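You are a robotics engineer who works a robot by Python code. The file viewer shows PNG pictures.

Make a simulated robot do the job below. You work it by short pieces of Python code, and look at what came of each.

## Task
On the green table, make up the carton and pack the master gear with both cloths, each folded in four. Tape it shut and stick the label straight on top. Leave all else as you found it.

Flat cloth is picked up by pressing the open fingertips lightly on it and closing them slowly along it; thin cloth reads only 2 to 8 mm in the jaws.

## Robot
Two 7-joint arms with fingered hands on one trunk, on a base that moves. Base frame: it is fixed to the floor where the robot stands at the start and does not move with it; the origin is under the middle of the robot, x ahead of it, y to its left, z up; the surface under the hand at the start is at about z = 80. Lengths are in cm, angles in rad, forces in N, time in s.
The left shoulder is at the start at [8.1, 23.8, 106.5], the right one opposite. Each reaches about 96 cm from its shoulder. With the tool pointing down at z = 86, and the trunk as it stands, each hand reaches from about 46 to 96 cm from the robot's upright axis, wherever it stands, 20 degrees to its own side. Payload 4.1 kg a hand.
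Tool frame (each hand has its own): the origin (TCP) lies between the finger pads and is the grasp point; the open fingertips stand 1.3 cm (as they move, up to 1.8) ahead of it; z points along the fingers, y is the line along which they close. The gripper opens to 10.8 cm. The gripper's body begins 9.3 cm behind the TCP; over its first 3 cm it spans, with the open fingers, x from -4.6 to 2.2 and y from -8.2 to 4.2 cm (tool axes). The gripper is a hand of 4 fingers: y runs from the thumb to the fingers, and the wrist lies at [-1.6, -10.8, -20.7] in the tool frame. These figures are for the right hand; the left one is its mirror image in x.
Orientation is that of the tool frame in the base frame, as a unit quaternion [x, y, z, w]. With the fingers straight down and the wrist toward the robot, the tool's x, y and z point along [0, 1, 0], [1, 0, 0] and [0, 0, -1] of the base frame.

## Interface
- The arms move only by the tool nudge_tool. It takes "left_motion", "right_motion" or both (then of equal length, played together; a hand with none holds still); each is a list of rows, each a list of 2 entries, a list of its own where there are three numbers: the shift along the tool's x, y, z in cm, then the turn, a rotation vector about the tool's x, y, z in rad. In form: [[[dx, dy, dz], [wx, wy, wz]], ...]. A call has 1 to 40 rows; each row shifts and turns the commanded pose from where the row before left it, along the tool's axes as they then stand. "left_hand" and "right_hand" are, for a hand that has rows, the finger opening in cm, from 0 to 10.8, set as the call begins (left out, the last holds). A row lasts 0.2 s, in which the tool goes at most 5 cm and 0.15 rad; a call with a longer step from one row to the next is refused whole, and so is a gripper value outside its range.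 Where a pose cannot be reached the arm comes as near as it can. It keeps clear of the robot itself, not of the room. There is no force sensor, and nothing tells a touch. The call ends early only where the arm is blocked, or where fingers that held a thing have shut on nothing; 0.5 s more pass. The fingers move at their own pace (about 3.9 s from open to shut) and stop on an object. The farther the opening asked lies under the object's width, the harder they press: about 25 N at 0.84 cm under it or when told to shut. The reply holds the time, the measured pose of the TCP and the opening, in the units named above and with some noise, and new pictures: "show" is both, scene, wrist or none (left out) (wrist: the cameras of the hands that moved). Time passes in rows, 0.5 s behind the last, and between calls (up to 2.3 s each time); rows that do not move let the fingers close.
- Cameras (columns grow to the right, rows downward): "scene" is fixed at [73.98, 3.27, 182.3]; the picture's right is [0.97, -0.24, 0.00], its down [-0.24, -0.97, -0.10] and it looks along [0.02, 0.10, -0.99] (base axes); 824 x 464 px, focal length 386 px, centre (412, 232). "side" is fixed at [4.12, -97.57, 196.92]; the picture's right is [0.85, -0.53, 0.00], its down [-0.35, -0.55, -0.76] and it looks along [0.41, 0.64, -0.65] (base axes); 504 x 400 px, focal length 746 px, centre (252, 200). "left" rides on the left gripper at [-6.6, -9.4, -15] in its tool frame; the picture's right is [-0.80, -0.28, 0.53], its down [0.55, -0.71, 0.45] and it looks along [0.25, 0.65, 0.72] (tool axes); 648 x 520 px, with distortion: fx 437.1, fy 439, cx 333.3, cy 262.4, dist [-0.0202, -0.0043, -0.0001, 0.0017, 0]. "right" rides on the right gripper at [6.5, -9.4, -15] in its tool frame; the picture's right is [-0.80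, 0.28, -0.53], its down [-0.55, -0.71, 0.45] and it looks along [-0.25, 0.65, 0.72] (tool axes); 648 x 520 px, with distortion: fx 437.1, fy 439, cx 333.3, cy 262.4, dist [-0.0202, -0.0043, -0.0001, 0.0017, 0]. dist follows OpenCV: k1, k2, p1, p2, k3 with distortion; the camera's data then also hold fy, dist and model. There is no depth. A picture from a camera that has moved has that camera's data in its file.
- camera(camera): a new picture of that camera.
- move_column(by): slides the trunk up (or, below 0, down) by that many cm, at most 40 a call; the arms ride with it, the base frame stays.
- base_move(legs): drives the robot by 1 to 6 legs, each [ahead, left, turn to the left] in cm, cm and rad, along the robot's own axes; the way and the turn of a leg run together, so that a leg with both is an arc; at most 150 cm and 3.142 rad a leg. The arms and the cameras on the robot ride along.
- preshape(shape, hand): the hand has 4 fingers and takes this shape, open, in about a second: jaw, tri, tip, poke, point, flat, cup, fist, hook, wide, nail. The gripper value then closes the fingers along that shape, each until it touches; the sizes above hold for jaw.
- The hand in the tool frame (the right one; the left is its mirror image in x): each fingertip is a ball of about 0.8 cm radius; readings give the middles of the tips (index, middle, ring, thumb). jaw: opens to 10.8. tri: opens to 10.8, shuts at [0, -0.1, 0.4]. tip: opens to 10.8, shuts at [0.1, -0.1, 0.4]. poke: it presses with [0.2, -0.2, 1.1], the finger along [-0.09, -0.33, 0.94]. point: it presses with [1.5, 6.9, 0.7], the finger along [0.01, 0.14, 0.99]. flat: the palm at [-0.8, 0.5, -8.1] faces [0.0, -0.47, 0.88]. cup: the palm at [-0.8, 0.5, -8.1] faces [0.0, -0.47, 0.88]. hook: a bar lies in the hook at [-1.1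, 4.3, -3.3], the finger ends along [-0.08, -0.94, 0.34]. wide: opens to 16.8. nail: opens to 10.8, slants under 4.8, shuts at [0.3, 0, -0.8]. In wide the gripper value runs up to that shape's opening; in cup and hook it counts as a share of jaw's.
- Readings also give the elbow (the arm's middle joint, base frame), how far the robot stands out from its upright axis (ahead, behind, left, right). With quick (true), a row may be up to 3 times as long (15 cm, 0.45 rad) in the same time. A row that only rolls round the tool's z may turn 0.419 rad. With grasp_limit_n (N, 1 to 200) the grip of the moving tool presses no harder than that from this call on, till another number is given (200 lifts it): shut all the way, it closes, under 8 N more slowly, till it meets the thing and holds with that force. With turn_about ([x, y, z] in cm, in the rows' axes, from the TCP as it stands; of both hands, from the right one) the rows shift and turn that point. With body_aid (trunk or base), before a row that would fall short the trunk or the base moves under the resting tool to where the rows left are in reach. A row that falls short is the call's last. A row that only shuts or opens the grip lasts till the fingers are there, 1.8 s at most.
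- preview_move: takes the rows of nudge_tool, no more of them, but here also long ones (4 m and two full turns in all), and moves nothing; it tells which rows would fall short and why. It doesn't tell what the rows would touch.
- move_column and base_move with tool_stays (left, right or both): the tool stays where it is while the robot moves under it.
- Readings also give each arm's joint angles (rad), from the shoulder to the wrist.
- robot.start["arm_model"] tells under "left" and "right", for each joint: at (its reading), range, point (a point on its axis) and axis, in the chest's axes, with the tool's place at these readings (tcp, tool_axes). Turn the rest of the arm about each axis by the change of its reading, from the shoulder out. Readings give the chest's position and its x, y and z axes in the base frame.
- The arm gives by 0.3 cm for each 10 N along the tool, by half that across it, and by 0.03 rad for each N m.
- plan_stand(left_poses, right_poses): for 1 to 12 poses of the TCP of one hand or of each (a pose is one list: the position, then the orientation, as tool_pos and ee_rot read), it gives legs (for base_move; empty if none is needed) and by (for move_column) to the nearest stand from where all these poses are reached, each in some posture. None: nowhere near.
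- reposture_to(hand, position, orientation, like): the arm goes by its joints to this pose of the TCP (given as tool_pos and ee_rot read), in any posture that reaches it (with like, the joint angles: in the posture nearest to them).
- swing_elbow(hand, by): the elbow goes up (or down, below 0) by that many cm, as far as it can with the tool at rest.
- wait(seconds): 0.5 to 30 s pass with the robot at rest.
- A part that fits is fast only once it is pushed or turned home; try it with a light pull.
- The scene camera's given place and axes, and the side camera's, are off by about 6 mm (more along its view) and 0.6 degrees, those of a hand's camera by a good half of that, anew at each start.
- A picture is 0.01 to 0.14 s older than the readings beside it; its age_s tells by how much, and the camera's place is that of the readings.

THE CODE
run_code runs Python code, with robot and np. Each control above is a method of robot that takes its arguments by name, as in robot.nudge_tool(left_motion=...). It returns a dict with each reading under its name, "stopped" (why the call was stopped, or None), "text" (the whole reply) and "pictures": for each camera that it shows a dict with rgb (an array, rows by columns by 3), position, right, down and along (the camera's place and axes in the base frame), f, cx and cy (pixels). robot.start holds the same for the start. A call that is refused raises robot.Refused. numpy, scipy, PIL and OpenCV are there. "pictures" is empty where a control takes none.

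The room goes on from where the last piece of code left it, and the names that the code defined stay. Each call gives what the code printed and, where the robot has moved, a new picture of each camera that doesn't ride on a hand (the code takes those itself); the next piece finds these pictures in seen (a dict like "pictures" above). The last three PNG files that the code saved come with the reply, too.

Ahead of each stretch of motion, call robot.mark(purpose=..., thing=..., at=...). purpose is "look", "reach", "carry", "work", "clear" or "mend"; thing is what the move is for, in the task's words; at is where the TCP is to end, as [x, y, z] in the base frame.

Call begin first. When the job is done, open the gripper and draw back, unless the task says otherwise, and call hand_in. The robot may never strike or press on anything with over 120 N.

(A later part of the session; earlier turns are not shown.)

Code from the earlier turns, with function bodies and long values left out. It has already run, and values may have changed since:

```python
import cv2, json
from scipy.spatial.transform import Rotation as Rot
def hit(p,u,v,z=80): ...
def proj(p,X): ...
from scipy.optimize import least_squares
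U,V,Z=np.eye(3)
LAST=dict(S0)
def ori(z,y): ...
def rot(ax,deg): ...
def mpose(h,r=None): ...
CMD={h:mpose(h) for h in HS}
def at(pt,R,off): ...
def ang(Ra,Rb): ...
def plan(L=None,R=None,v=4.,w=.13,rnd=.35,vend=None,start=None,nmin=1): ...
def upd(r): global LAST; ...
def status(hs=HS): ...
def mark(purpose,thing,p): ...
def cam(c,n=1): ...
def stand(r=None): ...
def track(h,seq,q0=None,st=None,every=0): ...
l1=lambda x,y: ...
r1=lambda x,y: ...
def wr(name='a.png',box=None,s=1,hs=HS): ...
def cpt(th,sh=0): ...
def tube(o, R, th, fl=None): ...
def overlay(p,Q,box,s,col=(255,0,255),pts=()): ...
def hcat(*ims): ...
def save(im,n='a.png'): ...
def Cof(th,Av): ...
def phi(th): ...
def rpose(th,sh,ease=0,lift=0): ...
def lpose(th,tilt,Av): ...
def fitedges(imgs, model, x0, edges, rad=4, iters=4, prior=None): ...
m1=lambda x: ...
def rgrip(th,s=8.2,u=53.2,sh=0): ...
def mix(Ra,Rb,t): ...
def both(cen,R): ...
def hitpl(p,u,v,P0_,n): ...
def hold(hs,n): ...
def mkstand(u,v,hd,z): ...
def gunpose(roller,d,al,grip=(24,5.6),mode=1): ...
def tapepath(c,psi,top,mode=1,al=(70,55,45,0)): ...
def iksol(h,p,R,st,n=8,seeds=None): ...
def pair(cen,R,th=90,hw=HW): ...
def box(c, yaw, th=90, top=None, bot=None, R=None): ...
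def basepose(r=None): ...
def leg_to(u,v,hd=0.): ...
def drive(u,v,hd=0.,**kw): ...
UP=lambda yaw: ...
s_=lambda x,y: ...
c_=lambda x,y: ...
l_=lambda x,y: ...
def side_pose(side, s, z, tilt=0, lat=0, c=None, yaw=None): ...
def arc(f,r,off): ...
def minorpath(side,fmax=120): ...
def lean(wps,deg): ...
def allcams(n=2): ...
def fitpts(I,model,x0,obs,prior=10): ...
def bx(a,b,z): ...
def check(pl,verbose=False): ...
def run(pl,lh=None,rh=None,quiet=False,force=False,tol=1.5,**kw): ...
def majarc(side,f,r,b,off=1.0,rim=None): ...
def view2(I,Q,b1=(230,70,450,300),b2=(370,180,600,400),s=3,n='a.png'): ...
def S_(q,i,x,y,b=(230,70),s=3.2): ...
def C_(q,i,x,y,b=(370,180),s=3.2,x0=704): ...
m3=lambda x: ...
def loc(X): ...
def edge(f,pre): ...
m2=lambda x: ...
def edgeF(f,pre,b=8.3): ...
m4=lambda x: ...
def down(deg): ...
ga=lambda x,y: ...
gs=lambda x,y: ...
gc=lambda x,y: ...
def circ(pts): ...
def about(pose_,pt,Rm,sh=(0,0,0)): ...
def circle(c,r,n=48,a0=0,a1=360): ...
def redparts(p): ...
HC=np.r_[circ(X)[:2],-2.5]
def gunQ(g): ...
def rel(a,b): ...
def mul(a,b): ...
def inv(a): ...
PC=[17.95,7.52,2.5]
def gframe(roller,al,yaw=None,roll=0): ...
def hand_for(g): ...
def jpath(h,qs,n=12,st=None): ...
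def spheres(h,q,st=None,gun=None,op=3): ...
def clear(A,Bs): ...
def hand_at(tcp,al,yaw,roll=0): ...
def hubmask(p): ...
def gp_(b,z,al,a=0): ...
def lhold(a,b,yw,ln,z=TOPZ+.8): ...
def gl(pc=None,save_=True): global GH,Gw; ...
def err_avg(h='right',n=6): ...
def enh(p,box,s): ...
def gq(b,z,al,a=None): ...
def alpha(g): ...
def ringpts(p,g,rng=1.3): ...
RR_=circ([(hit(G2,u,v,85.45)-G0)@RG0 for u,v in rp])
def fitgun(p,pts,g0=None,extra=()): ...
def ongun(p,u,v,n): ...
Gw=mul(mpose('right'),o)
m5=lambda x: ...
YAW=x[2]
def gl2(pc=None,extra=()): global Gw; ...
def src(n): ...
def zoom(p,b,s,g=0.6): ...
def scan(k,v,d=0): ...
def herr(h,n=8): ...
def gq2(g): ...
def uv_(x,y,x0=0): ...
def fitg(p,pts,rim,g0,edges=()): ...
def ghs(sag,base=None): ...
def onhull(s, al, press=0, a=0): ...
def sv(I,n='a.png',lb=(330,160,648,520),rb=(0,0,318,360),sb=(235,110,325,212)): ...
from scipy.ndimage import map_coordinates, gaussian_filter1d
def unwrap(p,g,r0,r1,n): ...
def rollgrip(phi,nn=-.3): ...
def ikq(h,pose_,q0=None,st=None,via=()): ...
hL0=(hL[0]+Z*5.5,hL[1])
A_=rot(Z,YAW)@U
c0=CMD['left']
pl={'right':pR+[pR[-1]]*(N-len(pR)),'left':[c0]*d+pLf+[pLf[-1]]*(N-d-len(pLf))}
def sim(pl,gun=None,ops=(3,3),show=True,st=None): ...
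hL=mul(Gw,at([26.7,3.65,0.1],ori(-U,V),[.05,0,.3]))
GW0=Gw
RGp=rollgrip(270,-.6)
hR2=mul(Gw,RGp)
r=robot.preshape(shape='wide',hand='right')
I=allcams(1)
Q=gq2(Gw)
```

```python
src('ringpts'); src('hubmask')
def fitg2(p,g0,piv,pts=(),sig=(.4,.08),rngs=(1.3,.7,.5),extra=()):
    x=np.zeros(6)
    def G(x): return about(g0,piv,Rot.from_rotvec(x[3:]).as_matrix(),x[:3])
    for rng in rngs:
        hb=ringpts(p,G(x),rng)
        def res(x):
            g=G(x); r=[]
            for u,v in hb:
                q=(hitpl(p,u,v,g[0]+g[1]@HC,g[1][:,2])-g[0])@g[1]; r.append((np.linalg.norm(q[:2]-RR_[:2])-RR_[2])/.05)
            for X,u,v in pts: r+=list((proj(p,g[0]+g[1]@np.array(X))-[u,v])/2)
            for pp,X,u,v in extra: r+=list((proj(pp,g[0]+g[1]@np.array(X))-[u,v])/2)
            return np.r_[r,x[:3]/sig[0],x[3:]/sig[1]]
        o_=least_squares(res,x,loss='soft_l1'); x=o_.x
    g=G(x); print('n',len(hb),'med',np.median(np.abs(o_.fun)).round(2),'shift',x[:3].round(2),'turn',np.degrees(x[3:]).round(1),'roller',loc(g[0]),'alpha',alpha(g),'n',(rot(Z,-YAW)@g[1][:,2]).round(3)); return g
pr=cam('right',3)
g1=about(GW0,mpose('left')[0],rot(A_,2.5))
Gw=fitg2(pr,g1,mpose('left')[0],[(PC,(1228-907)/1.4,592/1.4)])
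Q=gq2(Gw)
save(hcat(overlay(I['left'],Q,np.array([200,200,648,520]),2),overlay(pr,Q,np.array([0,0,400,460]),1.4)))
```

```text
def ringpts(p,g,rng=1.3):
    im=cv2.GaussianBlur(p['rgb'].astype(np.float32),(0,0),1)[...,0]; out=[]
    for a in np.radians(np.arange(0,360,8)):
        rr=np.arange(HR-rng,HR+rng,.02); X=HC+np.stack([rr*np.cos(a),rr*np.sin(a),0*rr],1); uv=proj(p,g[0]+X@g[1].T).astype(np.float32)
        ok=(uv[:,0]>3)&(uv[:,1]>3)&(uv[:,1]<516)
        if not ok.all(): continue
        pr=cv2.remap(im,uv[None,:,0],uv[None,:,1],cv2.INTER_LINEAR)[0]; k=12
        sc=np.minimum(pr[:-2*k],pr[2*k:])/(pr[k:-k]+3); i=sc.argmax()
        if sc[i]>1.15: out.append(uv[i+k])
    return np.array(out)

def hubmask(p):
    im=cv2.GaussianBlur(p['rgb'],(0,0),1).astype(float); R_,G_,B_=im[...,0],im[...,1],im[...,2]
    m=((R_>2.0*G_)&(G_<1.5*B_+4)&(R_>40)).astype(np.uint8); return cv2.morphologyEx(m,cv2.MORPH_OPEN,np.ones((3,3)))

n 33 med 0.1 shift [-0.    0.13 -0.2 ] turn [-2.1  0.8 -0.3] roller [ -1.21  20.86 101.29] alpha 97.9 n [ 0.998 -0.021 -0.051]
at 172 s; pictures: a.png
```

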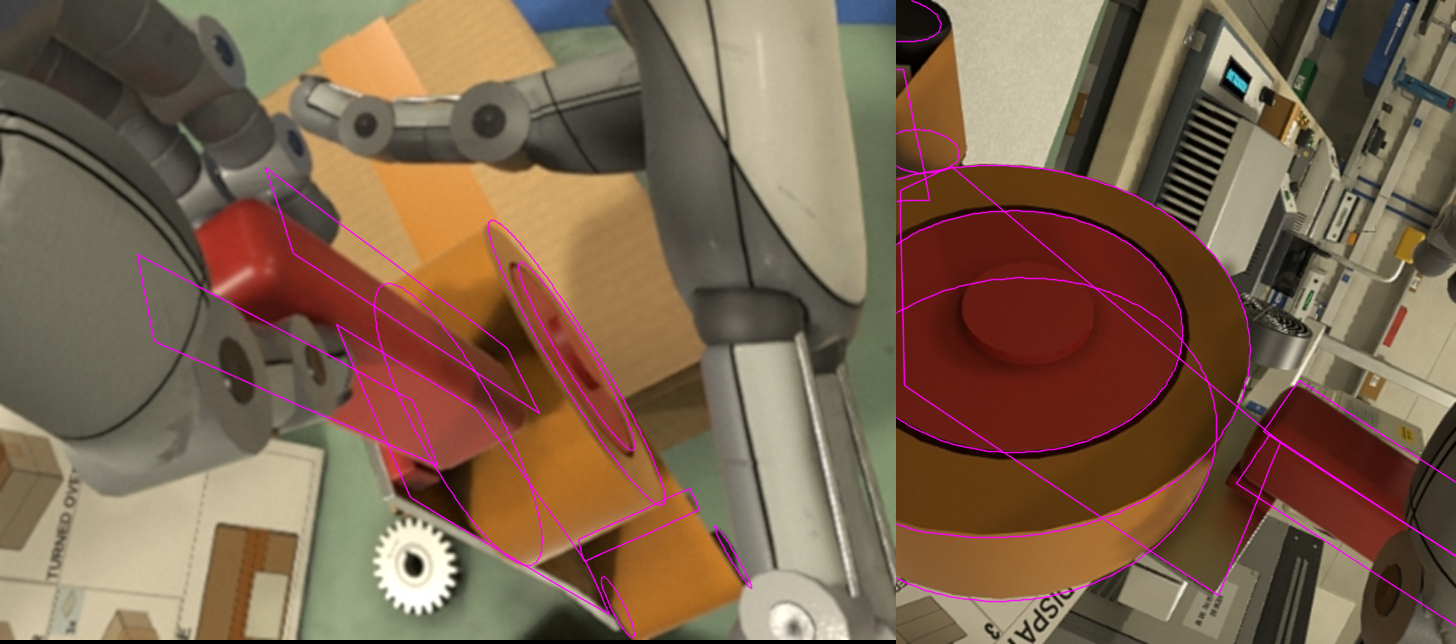

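```python
RGp=at([10.45,6.05,-.2],ori(Z,-V),[-.9,0,.25]); hR2=mul(Gw,RGp); eb=np.array([-.15,.06,.25]); hR2=(hR2[0]-eb,hR2[1])
w1=(hR2[0]+Gw[1][:,0]*6.5-Gw[1][:,2]*.5,mix(CMD['right'][1],hR2[1],.6))
pl=plan(R=[w1,hR2],v=3); check(pl,True); print(len(pl['right']))
mark('mend','tape gun (regrip on its roll)',hR2[0])
run(pl)
pr=cam('right',2); Gw=fitg2(pr,Gw,mpose('left')[0],sig=(.2,.03))
print('roll centre in hand',(mul(rel(mpose('right'),Gw),(np.array([10.45,6.05,0]),np.eye(3)))[0]).round(2))
I=allcams(1); Q=gq2(Gw)
save(hcat(overlay(I['left'],Q,np.array([0,0,648,520]),1.4),overlay(I['right'],Q,np.array([0,0,648,520]),1.4)))
```

```text
{'right': ([0.68, 0.48, -0.6, 2.04, -1.96, 0.54, 1.52], 0.0, 0.45, (4, 2))}
6
t 174.1 rows 6
right pos [ 76.84  -2.98 109.92] err [-0.11  0.02  0.23] [-0.001 -0.008  0.002] open 16.78 q [ 0.71  0.52 -0.63  2.06 -1.99  0.5   1.58] elb [ 59. -52.  95.]
    tips [[0.91, 9.09, -1.9], [-1.02, 9.24, -1.84], [-2.85, 9.17, -2.34], [-0.96, -8.94, -1.64]]
n 23 med 0.1 shift [ 0.04  0.   -0.01] turn [-0.  -0.7 -0. ] roller [ -0.92  20.63 101.2 ] alpha 97.4 n [ 0.999 -0.022 -0.041]
roll centre in hand [-0.91 -0.09  0.64]
at 174 s; pictures: scene, side, a.png
```

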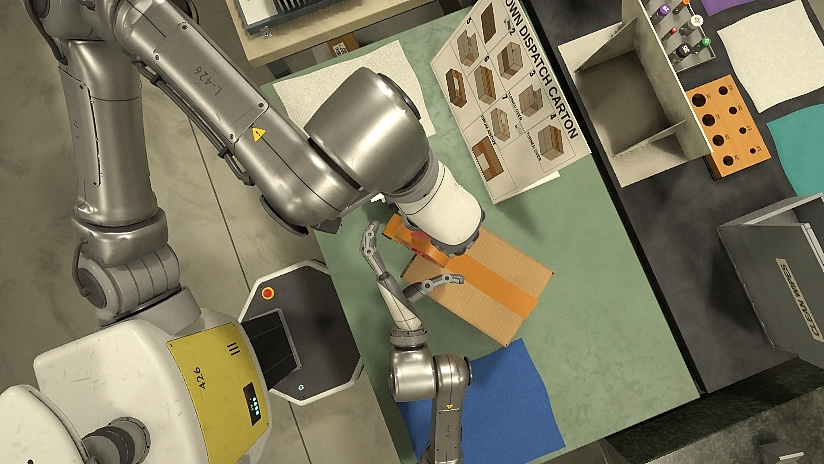

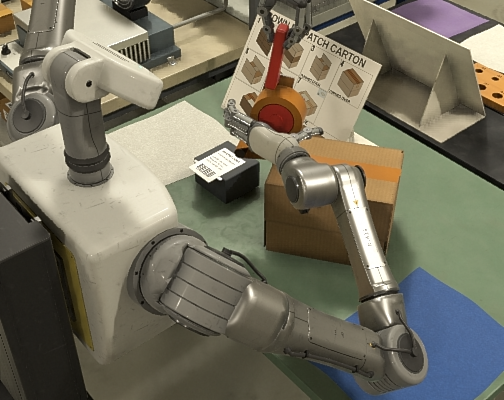

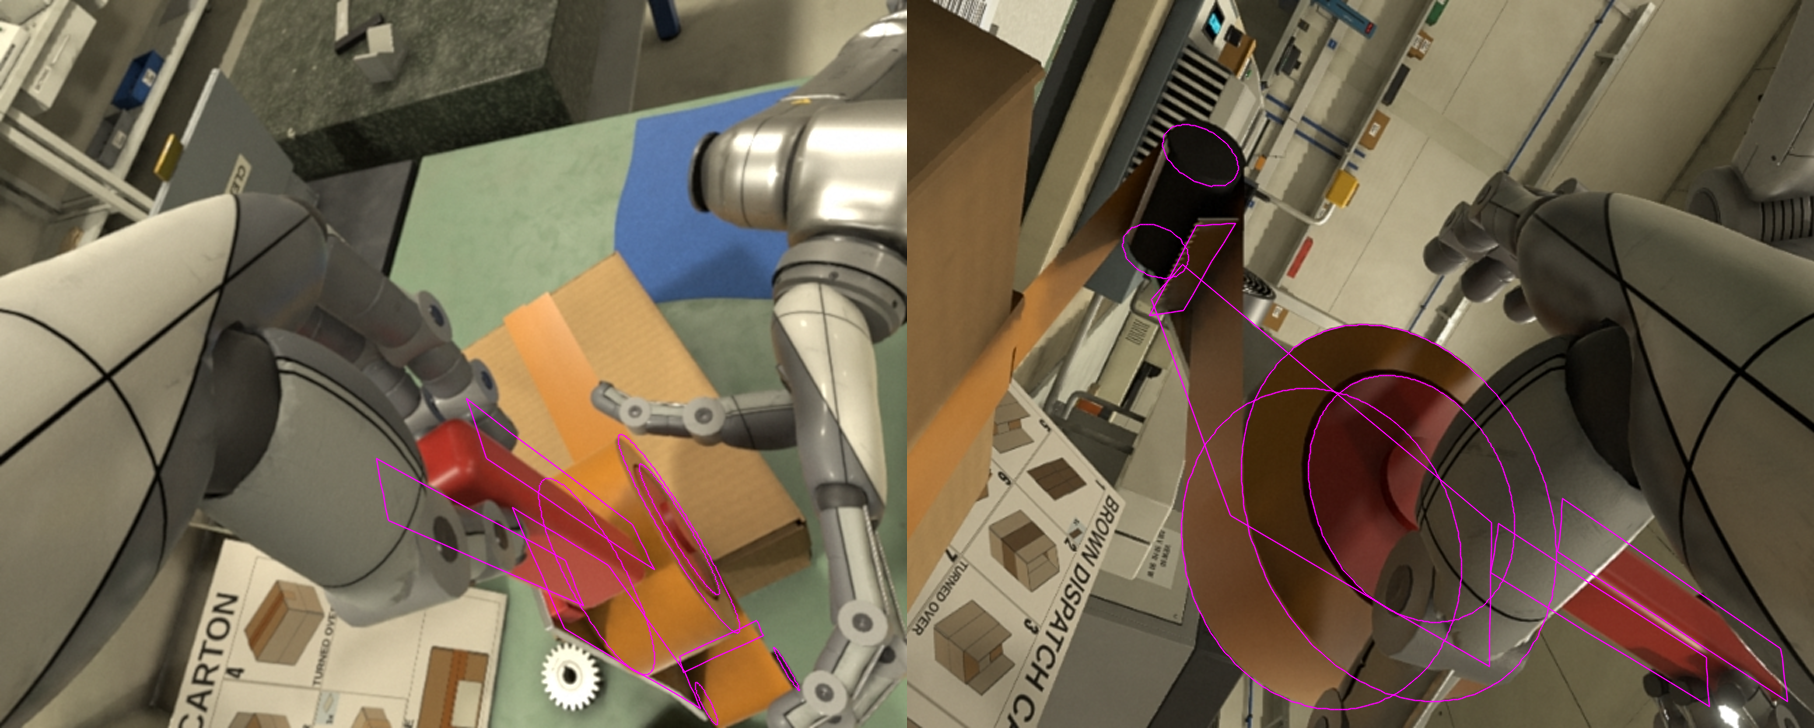

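```python
run(hold(['right'],1),rh=9.0,quiet=True); 
if LAST['right_opening']>11.2 if 'right_opening' in LAST else False: run(hold(['right'],1),rh=9.0,quiet=True)
status()
print([k for k in LAST.keys()])
```

```text
left pos [ 77.84  -2.27 127.62] err [-0.16 -0.04 -0.08] [-0.003 -0.004  0.005] open 1.46 q [ 2.19  1.24 -1.51  1.96  2.16 -1.13  0.26] elb [ 53.  32. 144.]
    tips [[-0.74, 1.49, 0.41], [1.02, 1.51, 0.57], [2.78, 0.76, -0.01], [0.0, -1.73, 0.15]]
right pos [ 76.85  -3.   109.93] err [-0.1  -0.    0.24] [ 0.001 -0.007  0.001] open 10.5 q [ 0.71  0.52 -0.63  2.06 -1.99  0.5   1.58] elb [ 59. -52.  95.]
    tips [[0.91, 5.25, 0.48], [-1.02, 5.65, 0.4], [-2.8, 5.38, 0.01], [-0.64, -5.99, 0.09]]
['stopped', 'text', 'time_s', 'left_tool_pos', 'left_ee_rot', 'left_opening', 'left_shape', 'left_fingertips', 'left_joint angles', 'left_elbow', 'right_tool_pos', 'right_ee_rot', 'right_opening', 'right_shape', 'right_fingertips', 'right_joint angles', 'right_elbow', 'trunk travel left (down, up)', 'robot x, y, heading', 'stands out', 'chest position', 'chest axes', 'pictures', 'arm_model', "left joints allow a turn about the tool's z of", "right joints allow a turn about the tool's z of", 'taken', 'right hand out of reach, approached as far as the arm can', 'stopped in row 5 (left hand)']
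at 176 s; pictures: scene, side
```

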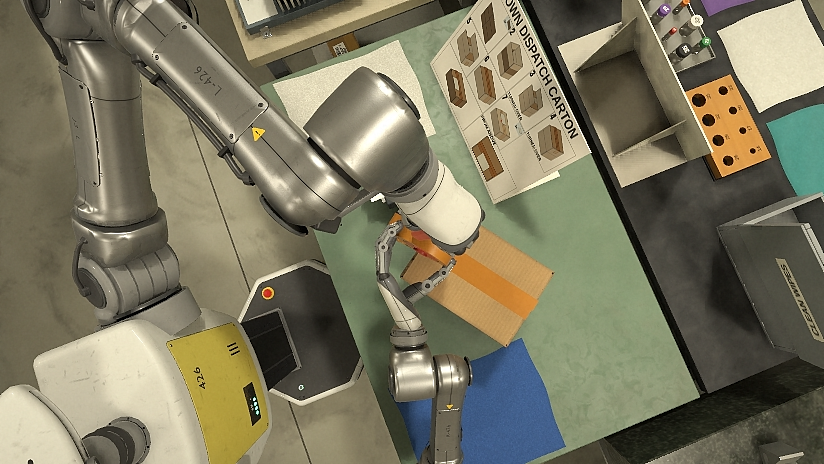

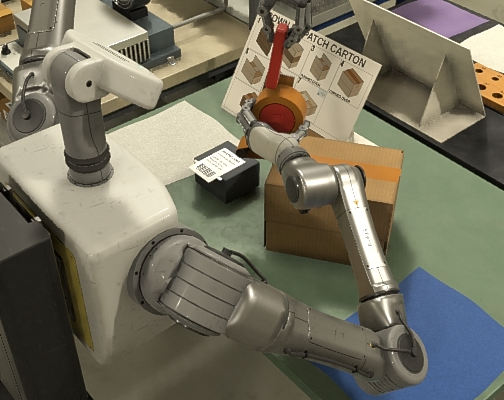

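```python
I=allcams(3)
def topq(z=99.5,ha=9.1,hb=13.25): return {'top':np.array([bx(a,b,z) for a,b in((-ha,hb),(ha,hb),(ha,-hb),(-ha,-hb))])}
a=overlay(I['scene'],topq(),np.array([385,210,575,360]),5); b=overlay(I['left'],topq(),np.array([300,150,648,450]),2.5)
save(hcat(a,b))
```

```text
at 176 s; pictures: a.png
```

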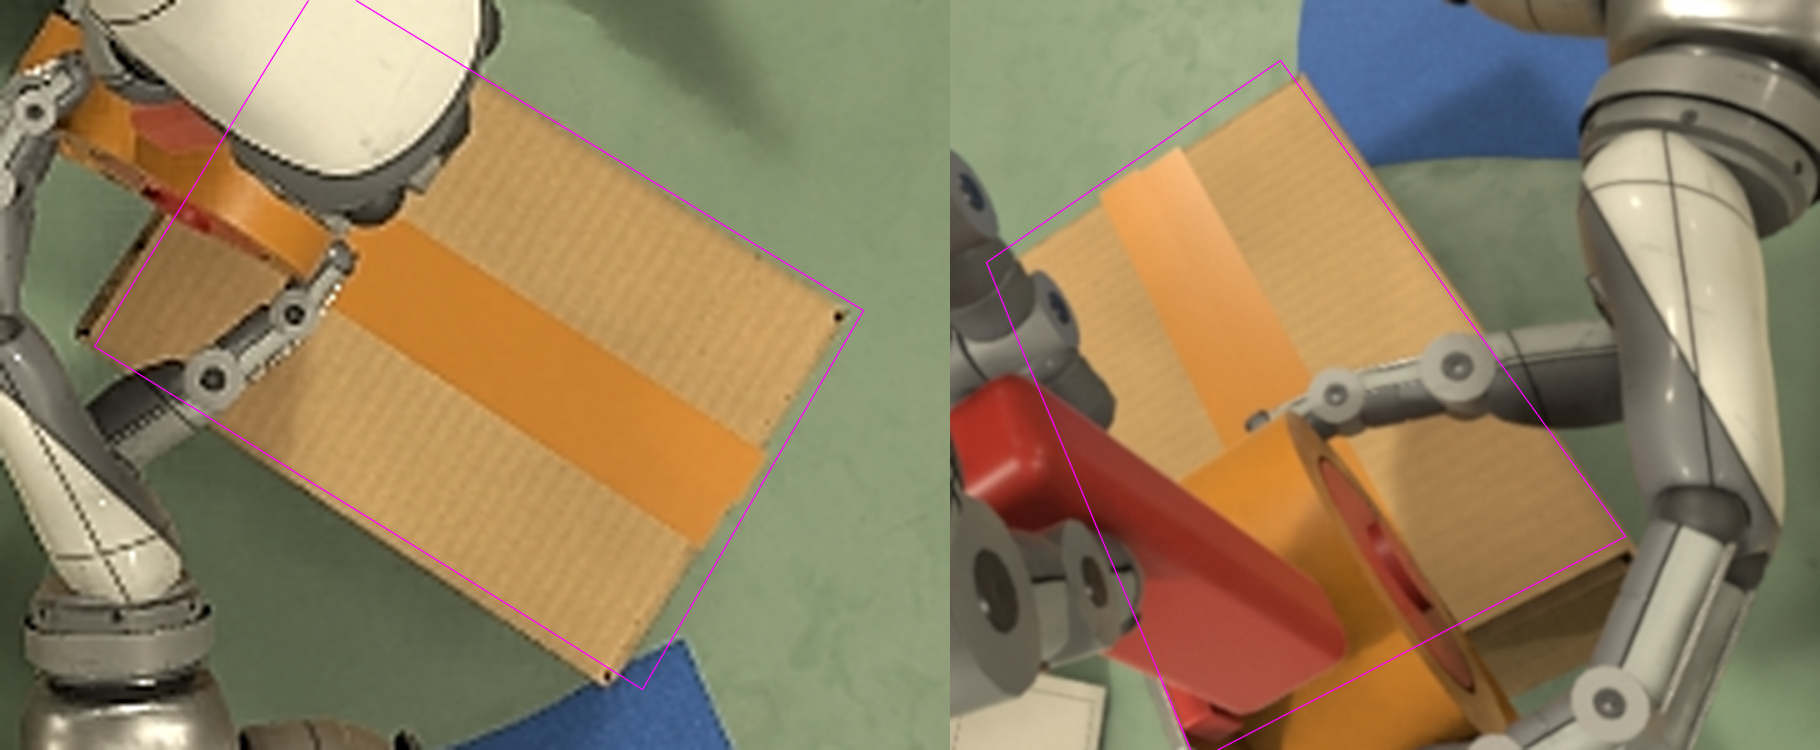

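```python
def px(x,y,o_,s): return x/s-.5+o_[0],y/s-.5+o_[1]
Pn=[hit(I['scene'],*px(x,y,(385,210),5),99.25) for x,y in((84,331),(838,317),(606,677))]
Pl=hit(I['left'],*px(677,556,(300,150),2.5),99.25); Pl2=hit(I['left'],*px(1303-950,74,(300,150),2.5),99.3)
print([loc(p_) for p_ in Pn],loc(Pl),loc(Pl2))
```

```text
[array([-8.81, 13.93, 99.25]), array([  8.34, -12.59,  99.25]), array([ -9.48, -11.84,  99.25])] [-8.8  13.82 99.25] [ -9.61 -11.9   99.3 ]
at 176 s; pictures: none, as the robot has not moved
```

```python
BC_=bx(-.23,.65,0)[:2]; YAW=35.2; A_=rot(Z,YAW)@U; B_=rot(Z,YAW)@V
tp=np.array([[-.92,1.43,.34],[1.01,1.36,.35],[2.81,1.42,-.03],[0,-1.5,.24]])
print('old tips',loc(c0[0]+tp@c0[1].T),(rot(Z,-YAW)@c0[1]).round(2))
GH=rel(mpose('right'),Gw); print(GH[0].round(2),GH[1].round(3))
for yw,ln in((0,15),(0,25),(-20,25),(20,25),(0,35)):
    for b_ in(4,):
        L_=lhold(6.3,b_,yw,ln); s=iksol('left',*L_,stand(),n=2)
        if not s: print(yw,ln,'none'); continue
        SL=spheres('left',s[0][1],op=1.2); 
        mn=min((loc(c)[0]-r_,nm) for c,r_,nm in SL if c[2]<135 and -22<loc(c)[1]<36 and nm not in('upper',))
        print(yw,ln,round(s[0][0],2),loc(L_[0]+tp@L_[1].T).tolist(),mn)
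```

```text
old tips [[  4.25   8.56 100.21]
 [  6.01   7.86  99.82]
 [  7.68   7.09  99.85]
 [  6.23  10.89  99.9 ]] [[ 0.9  -0.39 -0.21]
 [-0.39 -0.92  0.  ]
 [-0.19  0.08 -0.98]]
[9.58 5.93 0.7 ] [[-1.    -0.005 -0.004]
 [ 0.005 -1.    -0.001]
 [-0.004 -0.001  1.   ]]
0 15 0.59 [[2.6, 4.02, 100.96], [4.47, 4.09, 100.45], [6.3, 4.03, 100.35], [3.52, 6.95, 100.82]] (np.float64(-1.4500000000000002), 'cam')
0 25 0.7 [[2.78, 4.02, 101.59], [4.52, 4.09, 100.77], [6.31, 4.03, 100.35], [3.65, 6.95, 101.29]] (np.float64(1.7499999999999996), 'cam')
-20 25 0.62 [[2.97, 2.74, 101.5], [4.59, 3.47, 100.73], [6.3, 4.02, 100.35], [2.89, 5.81, 101.65]] (np.float64(-1.27), 'cam')
20 25 0.69 [[2.99, 5.3, 101.49], [4.65, 4.7, 100.71], [6.32, 4.03, 100.34], [4.72, 7.74, 100.79]] (np.float64(1.96), 'fing')
0 35 0.83 [[3.05, 4.02, 102.18], [4.63, 4.09, 101.07], [6.32, 4.03, 100.35], [3.86, 6.95, 101.74]] (np.float64(2.03), 'fing')
at 176 s; pictures: none, as the robot has not moved
```

```python
for yw,ln in((25,15),(25,22),(40,10),(40,20),(55,10)):
    L_=lhold(7.9,5,yw,ln); s=iksol('left',*L_,stand(),n=2)
    if not s: print(yw,ln,'none'); continue
    SL=spheres('left',s[0][1],op=1.2); 
    mn=sorted((round(loc(c)[0]-r_,1),nm) for c,r_,nm in SL if c[2]<135 and -22<loc(c)[1]<36 and nm not in('upper',))[:1]
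    print(yw,ln,round(s[0][0],2),loc(L_[0]+tp@L_[1].T).tolist(),mn,[(loc(c).tolist(),nm) for c,r_,nm in SL if nm in('wrist','cam')])
```

```text
25 15 0.67 [[4.55, 6.6, 100.87], [6.27, 5.85, 100.4], [7.92, 5.03, 100.35], [6.58, 8.87, 100.43]] [(np.float64(3.6), 'fing')] [([17.23, 16.63, 119.25], 'wrist'), ([8.3, 19.44, 116.78], 'cam')]
25 22 0.62 [[4.65, 6.6, 101.27], [6.29, 5.85, 100.59], [7.92, 5.03, 100.35], [6.6, 8.87, 100.59]] [(np.float64(3.6), 'fing')] [([19.47, 16.63, 117.97], 'wrist'), ([10.3, 19.44, 116.61], 'cam')]
40 10 0.52 [[5.41, 3.42, 100.7], [6.91, 2.24, 100.42], [8.29, 1.03, 100.57], [7.97, 5.08, 100.35]] [(np.float64(3.9), 'fing')] [([18.74, 11.17, 119.71], 'wrist'), ([11.04, 15.96, 116.3], 'cam')]
40 20 0.45 [[5.51, 3.42, 101.13], [6.94, 2.24, 100.6], [8.33, 1.03, 100.49], [7.98, 5.08, 100.33]] [(np.float64(4.5), 'fing')] [([21.94, 11.17, 117.53], 'wrist'), ([13.77, 15.96, 115.51], 'cam')]
55 10 0.36 [[5.09, 4.13, 100.75], [6.24, 2.59, 100.54], [7.27, 1.08, 100.75], [7.99, 5.06, 100.34]] [(np.float64(3.0), 'fore')] [([20.04, 9.1, 119.52], 'wrist'), ([13.8, 15.53, 115.84], 'cam')]
at 176 s; pictures: none, as the robot has not moved
```

```python
LH=lhold(7.9,5,30,17,z=99.85); c1=CMD['left']
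mark('reach','carton (hold it down for taping)',LH[0])
run(hold(['left'],1),lh=5,quiet=True)
Lw=[(c1[0]+A_*3+Z*1.2,c1[1]),(c1[0]+A_*9.5-B_*3-Z*3,mix(c1[1],LH[1],.4)),(LH[0]+A_*2.5+Z*9,LH[1]),(LH[0]+Z*2.5,LH[1]),LH]
pl=plan(L=Lw,v=4.5,vend=.2); check(pl,True); print(len(pl['left'])); sim(pl,GH,(5,10.5))
run({'left':pl['left'][:4]},quiet=True); run({'left':pl['left'][4:]},lh=1.2)
I=allcams(3)
save(hcat(overlay(I['left'],topq(),np.array([0,0,648,520]),1.4),overlay(I['right'],{**gq2(mul(mpose('right'),GH)),**topq()},np.array([0,0,648,520]),1.4)))
```

```text
{'left': ([1.2, 0.93, -0.92, 1.61, 2.11, -1.23, -0.57], 0.0, 0.59, (5, 5))}
11
[(0.9, 'fing', 'handle'), (3.1, 'thumb', 'handle'), (6.1, 'thumb', 'handle'), (7.0, 'hand', 'handle'), (6.8, 'fing', 'roll'), (5.4, 'fing', 'roll'), (4.9, 'fing', 'roll'), (4.8, 'fing', 'roll'), (4.5, 'fing', 'roll'), (4.5, 'hand', 'roll'), (4.7, 'hand', 'roll')]
t 181.3 rows 7
left pos [ 86.08  -2.8  100.69] err [-0.09 -0.09  0.32] [-0.001 -0.006  0.001] open 1.3 q [ 1.49  1.01 -1.36  1.6   2.42 -1.01 -0.75] elb [ 64.  31. 125.]
    tips [[-0.81, 1.13, 0.4], [1.0, 1.16, 0.33], [2.75, 1.38, -0.16], [-0.12, -1.06, 0.16]]
at 181 s; pictures: scene, side, a.png
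```

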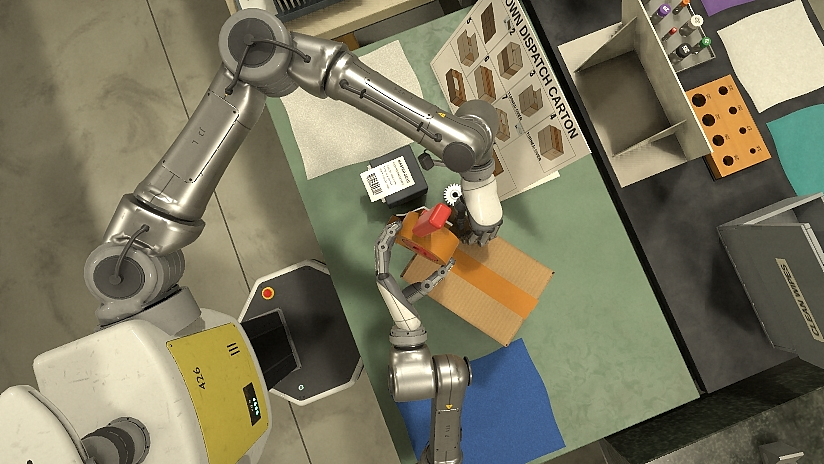

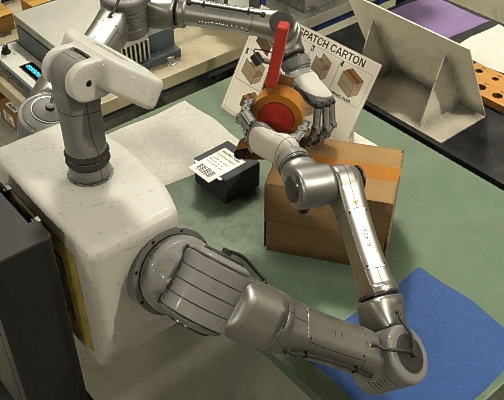

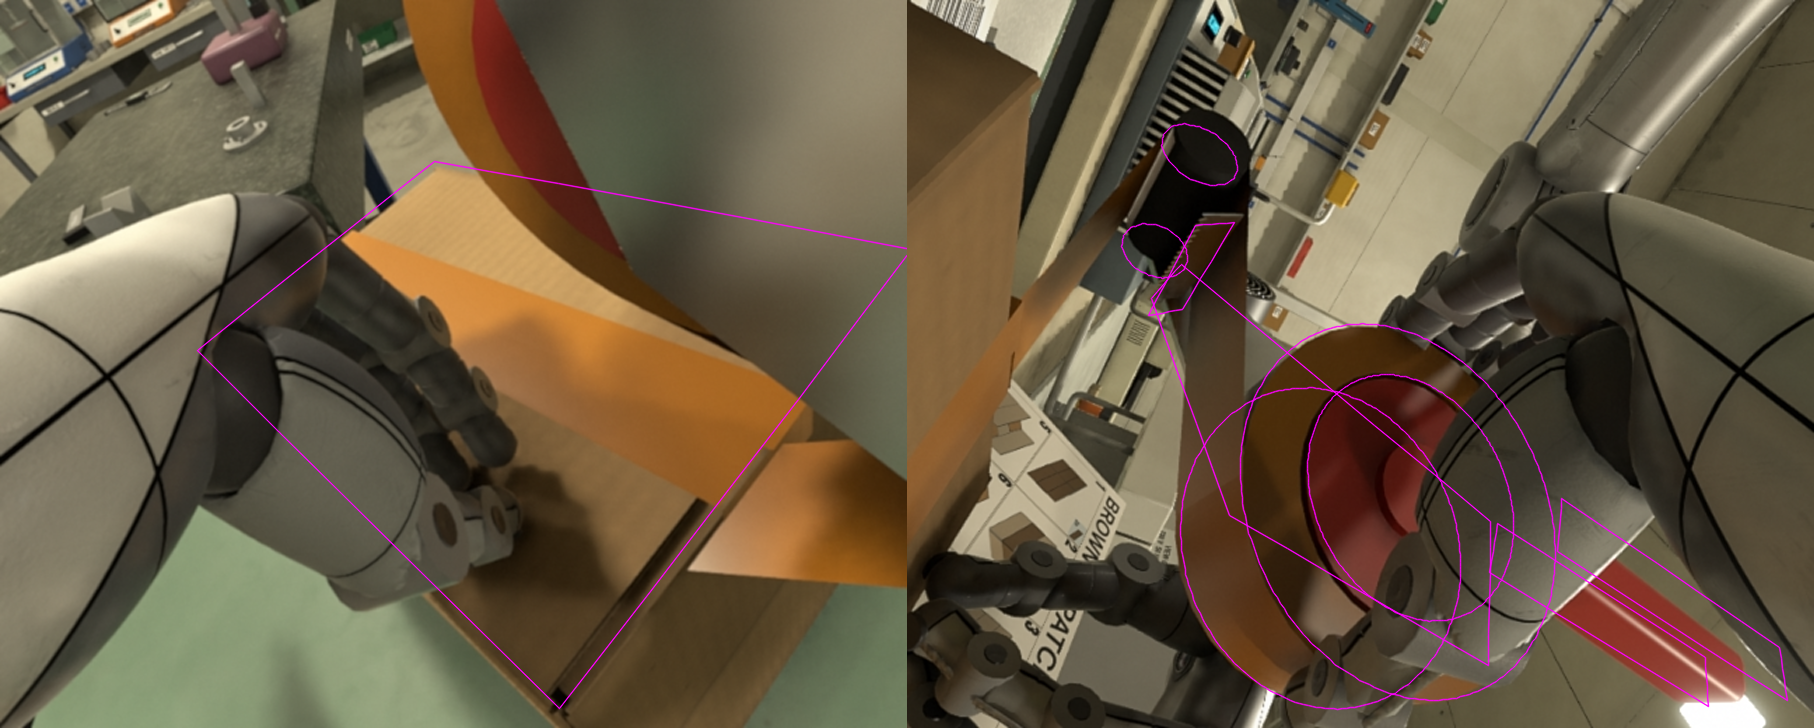

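```python
def rollerpts(p,g,rng=.6):
    im=cv2.GaussianBlur(p['rgb'].astype(np.float32),(0,0),.8).mean(-1); out=[]
    for a in np.radians(np.arange(195,350,10)):
        rr=np.arange(1.2-rng,1.2+rng,.015); X=np.stack([rr*np.cos(a),rr*np.sin(a),0*rr-2.55],1); uv=proj(p,g[0]+X@g[1].T).astype(np.float32)
        pr_=cv2.remap(im,uv[None,:,0],uv[None,:,1],cv2.INTER_LINEAR)[0]; d=np.gradient(gaussian_filter1d(np.sqrt(pr_+5),2)); i=d.argmax()
        j=np.where(d>.5*d[i])[0][0]
        while j<len(d)-1 and d[j+1]>d[j]: j+=1
        if d[j]>.08: out.append(uv[j])
    return np.array(out)
def gfit(n=3,g0=None,quiet=False):
    global Gw
    p=cam('right',n); hp=mpose('right'); g0=g0 or GH; x=np.zeros(6); piv=g0[0]+g0[1]@[10.45,6.05,0]
    G=lambda x:mul(hp,about(g0,piv,Rot.from_rotvec(x[3:]).as_matrix(),x[:3]))
    for rng in(.9,.5,.35):
        hb=ringpts(p,G(x),max(rng,.5)); rp=rollerpts(p,G(x),rng)
        def res(x):
            g=G(x); r=[]
            for u,v in hb:
                q=(hitpl(p,u,v,g[0]+g[1]@HC,g[1][:,2])-g[0])@g[1]; r.append((np.linalg.norm(q[:2]-RR_[:2])-RR_[2])/.05)
            for u,v in rp:
                q=(hitpl(p,u,v,g[0]-g[1][:,2]*2.55,g[1][:,2])-g[0])@g[1]; r.append((np.linalg.norm(q[:2])-1.2)/.04)
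            return np.r_[r,x[:3]/.25,x[3:]/[.03,.06,.1]]
        o_=least_squares(res,x,loss='cauchy'); x=o_.x
    Gw=G(x); gh=rel(hp,Gw)
    if not quiet: print('n',len(hb),len(rp),'shift',x[:3].round(2),'turn',np.degrees(x[3:]).round(1),'| roller',loc(Gw[0]),'alpha',alpha(Gw),'n',(rot(Z,-YAW)@Gw[1][:,2]).round(3),'blade',loc(Gw[0]+Gw[1]@[1.21,2.59,0]))
    return p,gh
pr,gh=gfit()
pl_=cam('left',3)
WL={'w':np.array([bx(-8.8,13.45,98.9),bx(8.8,13.45,98.9),bx(8.8,13.45,89),bx(-8.8,13.45,89)]),'t':np.array([bx(-8.8,13.0,99.5),bx(8.8,13.0,99.5)])}
save(hcat(overlay(pl_,WL,np.array([340,160,648,520]),2.4),overlay(pr,{**gq2(Gw),**WL},np.array([0,0,360,360]),2.4)))
```

```text
n 24 16 shift [ 0.15 -0.13  0.17] turn [-1.2  4.1  1.4] | roller [ -2.03  20.17 101.27] alpha 98.9 n [ 0.993  0.037 -0.111] blade [ -1.84  17.43 102.05]
at 181 s; pictures: a.png
```

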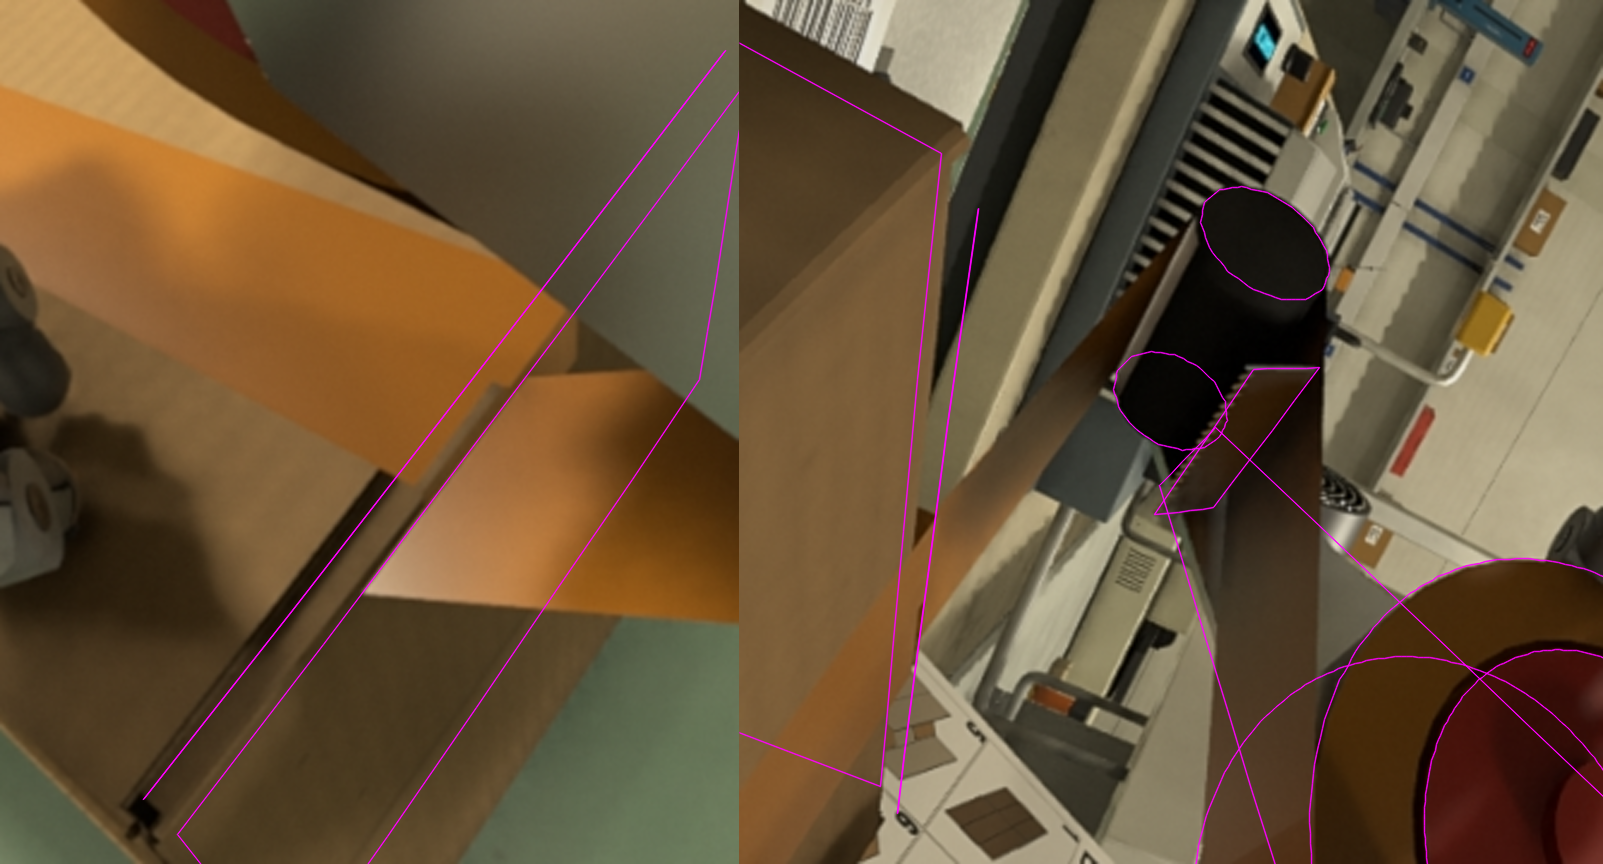

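```python
GH=gh; EB=np.array([-.1,.02,.22]); WB=13.45
def gh_(b,z,al,a=0,roll=0):
    p_,R_=mul(gframe(bx(a,b,z),al,roll=roll),inv(GH)); return p_-EB,R_
W=[gh_(18,99.8,65,-.6),gh_(WB+1.2+.8,98.4,44),gh_(WB+1.2-.5,98.0,42)]
pl=plan(R=W,v=3,w=.14,vend=.15); n=len(pl['right'])
L1=(CMD['left'][0]-Z*.22,CMD['left'][1]); pl['left']=[L1]*n
check(pl,True); print(n,sim(pl,GH,(1.2,10.5),False)); print(track('right',[gh_(WB+.7,z_,al) for z_,al in((96,42),(93,42),(93,48),(93,55))],q0=track('right',pl['right'])[0]))
mark('work','tape (press its tail on the end wall)',W[-1][0])
run(pl)
pr,gh=gfit()
def lk(n='a.png',lb=(340,160,648,520),rb=(0,0,360,360),s=2.4,ov=True):
    pl_=cam('left',2); pr=cam('right',2)
    a=overlay(pl_,WL if ov else {},np.array(lb),s); b=overlay(pr,{**{k:v for k,v in gq2(Gw).items() if k in('roller','blade')},**WL} if ov else {},np.array(rb),s)
    save((255*(hcat(a,b)/255.)**.7).astype('uint8'),n)
lk()
```

```text
{'right': ([1.03, 0.46, -0.78, 2.15, -2.38, 1.1, 1.34], 0.0, 0.37, (4, 7)), 'left': ([1.18, 0.91, -0.89, 1.61, 2.08, -1.24, -0.56], 0.001, 0.5, (5, 0))}
10 (4.1, 'hand', 'roll')
(array([ 0.81818369,  0.49951116, -0.75583506,  2.09284037, -2.31797685,
        0.83492428,  1.2633455 ]), np.float64(0.0), np.float64(0.37), (4, 0))
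t 183.8 rows 10
right pos [ 74.67   1.25 108.86] err [-0.24  0.09  0.28] [ 0.005 -0.002  0.004] open 9.64 q [ 1.1   0.5  -0.84  2.17 -2.39  1.06  1.43] elb [ 68. -47. 106.]
    tips [[0.88, 5.46, 0.4], [-0.89, 5.76, 0.49], [-2.73, 5.63, 0.08], [-0.79, -5.88, 0.13]]
left pos [ 86.17  -2.95 100.8 ] err [ 0.   -0.23  0.65] [-0.001 -0.01   0.001] open 1.3 q [ 1.49  1.01 -1.36  1.6   2.42 -1.01 -0.75] elb [ 64.  31. 125.]
    tips [[-0.81, 1.4, 0.4], [1.01, 1.3, 0.39], [2.79, 1.71, 0.11], [0.05, -1.15, 0.31]]
n 24 12 shift [-0.04  0.1   0.1 ] turn [-0.1 -0.   1. ] | roller [ 0.08 14.61 97.95] alpha 43.1 n [1.    0.006 0.003] blade [  0.08  13.72 100.67]
at 184 s; pictures: scene, side, a.png
```

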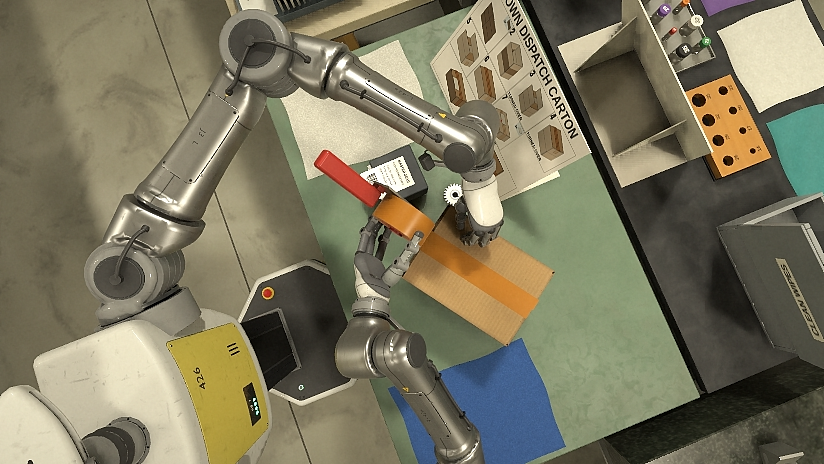

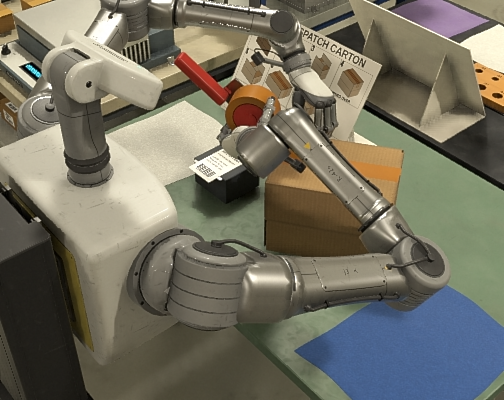

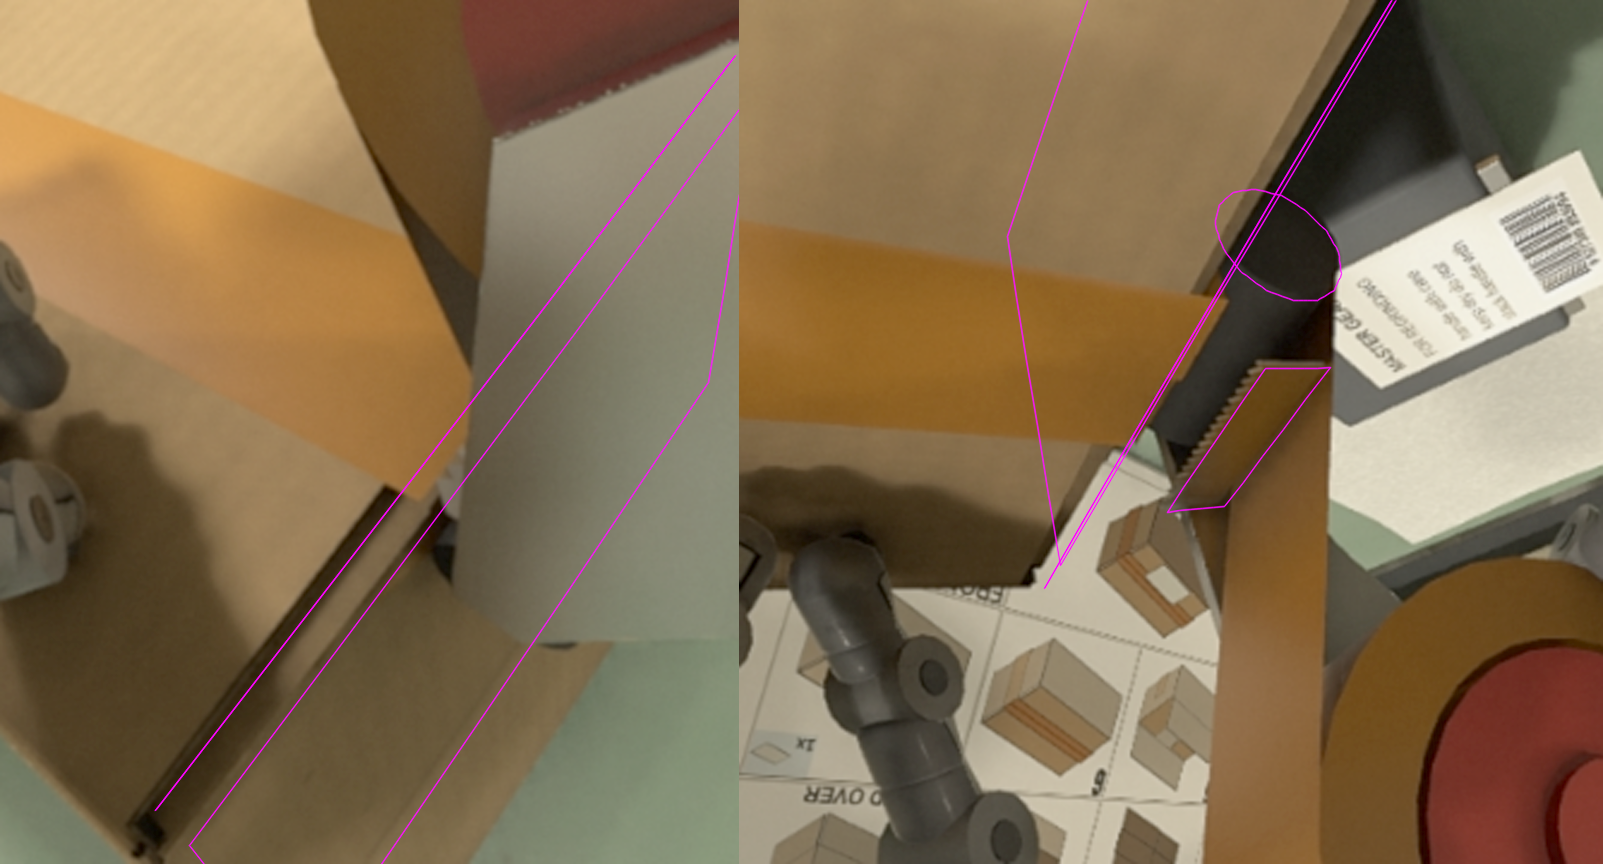

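```python
W=[gh_(WB+1.2-.95,97.6,42),gh_(WB+1.2-.95,93.0,42)]
pl=plan(R=W,v=1.6,vend=.3,rnd=.1); print(len(pl['right']))
mark('work','tape (roll its tail down the end wall)',W[-1][0])
run(pl)
pr,gh=gfit(); lk(ov=False)
```

```text
6
t 185.5 rows 6
right pos [ 74.94   0.92 103.86] err [-0.23  0.13  0.28] [0.013 0.006 0.005] open 9.56 q [ 1.    0.51 -0.9   2.15 -2.46  0.97  1.4 ] elb [ 66. -49. 103.]
    tips [[0.88, 5.46, 0.4], [-1.0, 5.85, 0.58], [-2.74, 5.73, 0.06], [-0.79, -5.88, 0.13]]
Traceback (most recent call last):
  File "code131", line 6, in <module>
    pr,gh=gfit(); lk(ov=False)
          ~~~~^^
  File "code129", line 16, in gfit
    hb=ringpts(p,G(x),max(rng,.5)); rp=rollerpts(p,G(x),rng)
                                       ~~~~~~~~~^^^^^^^^^^^^
  File "code129", line 7, in rollerpts
    j=np.where(d>.5*d[i])[0][0]
      ~~~~~~~~~~~~~~~~~~~~~~^^^
IndexError: index 0 is out of bounds for axis 0 with size 0
at 186 s; pictures: scene, side
```

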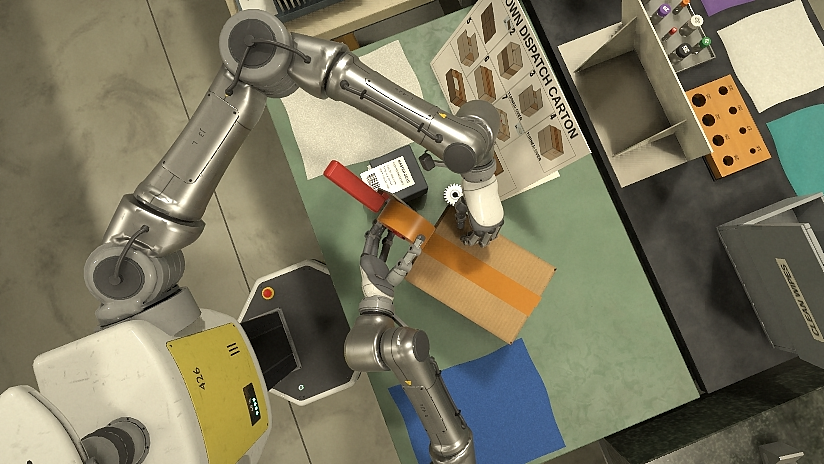

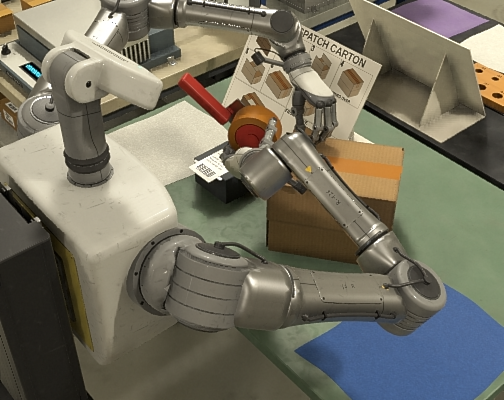

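```python
def rollerpts(p,g,rng=.6):
    im=cv2.GaussianBlur(p['rgb'].astype(np.float32),(0,0),.8).mean(-1); out=[]
    for a in np.radians(np.arange(195,350,10)):
        rr=np.arange(1.2-rng,1.2+rng,.015); X=np.stack([rr*np.cos(a),rr*np.sin(a),0*rr-2.55],1); uv=proj(p,g[0]+X@g[1].T).astype(np.float32)
        pr_=cv2.remap(im,uv[None,:,0],uv[None,:,1],cv2.INTER_LINEAR)[0]; d=np.gradient(gaussian_filter1d(np.sqrt(pr_+5),2)); i=d.argmax()
        if d[i]<.08 or pr_[0]>30: continue
        j=np.where(d>.5*d[i])[0][0]
        while j<len(d)-1 and d[j+1]>d[j]: j+=1
        if d[j]>.08: out.append(uv[j])
    return np.array(out)
Gw=mul(mpose('right'),GH); status()
lk(ov=True)
```

```text
left pos [ 86.21  -2.97 100.9 ] err [ 0.04 -0.26  0.75] [ 0.001 -0.01   0.001] open 1.31 q [ 1.5   1.01 -1.36  1.6   2.42 -1.01 -0.75] elb [ 64.  31. 125.]
    tips [[-0.81, 1.4, 0.4], [1.01, 1.3, 0.39], [2.66, 1.41, 0.07], [-0.09, -1.57, 0.23]]
right pos [ 74.94   0.92 103.86] err [-0.23  0.13  0.28] [0.013 0.006 0.005] open 9.56 q [ 1.    0.51 -0.9   2.15 -2.46  0.97  1.4 ] elb [ 66. -49. 103.]
    tips [[0.88, 5.46, 0.4], [-1.0, 5.85, 0.58], [-2.74, 5.73, 0.06], [-0.79, -5.88, 0.13]]
at 186 s; pictures: a.png
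```

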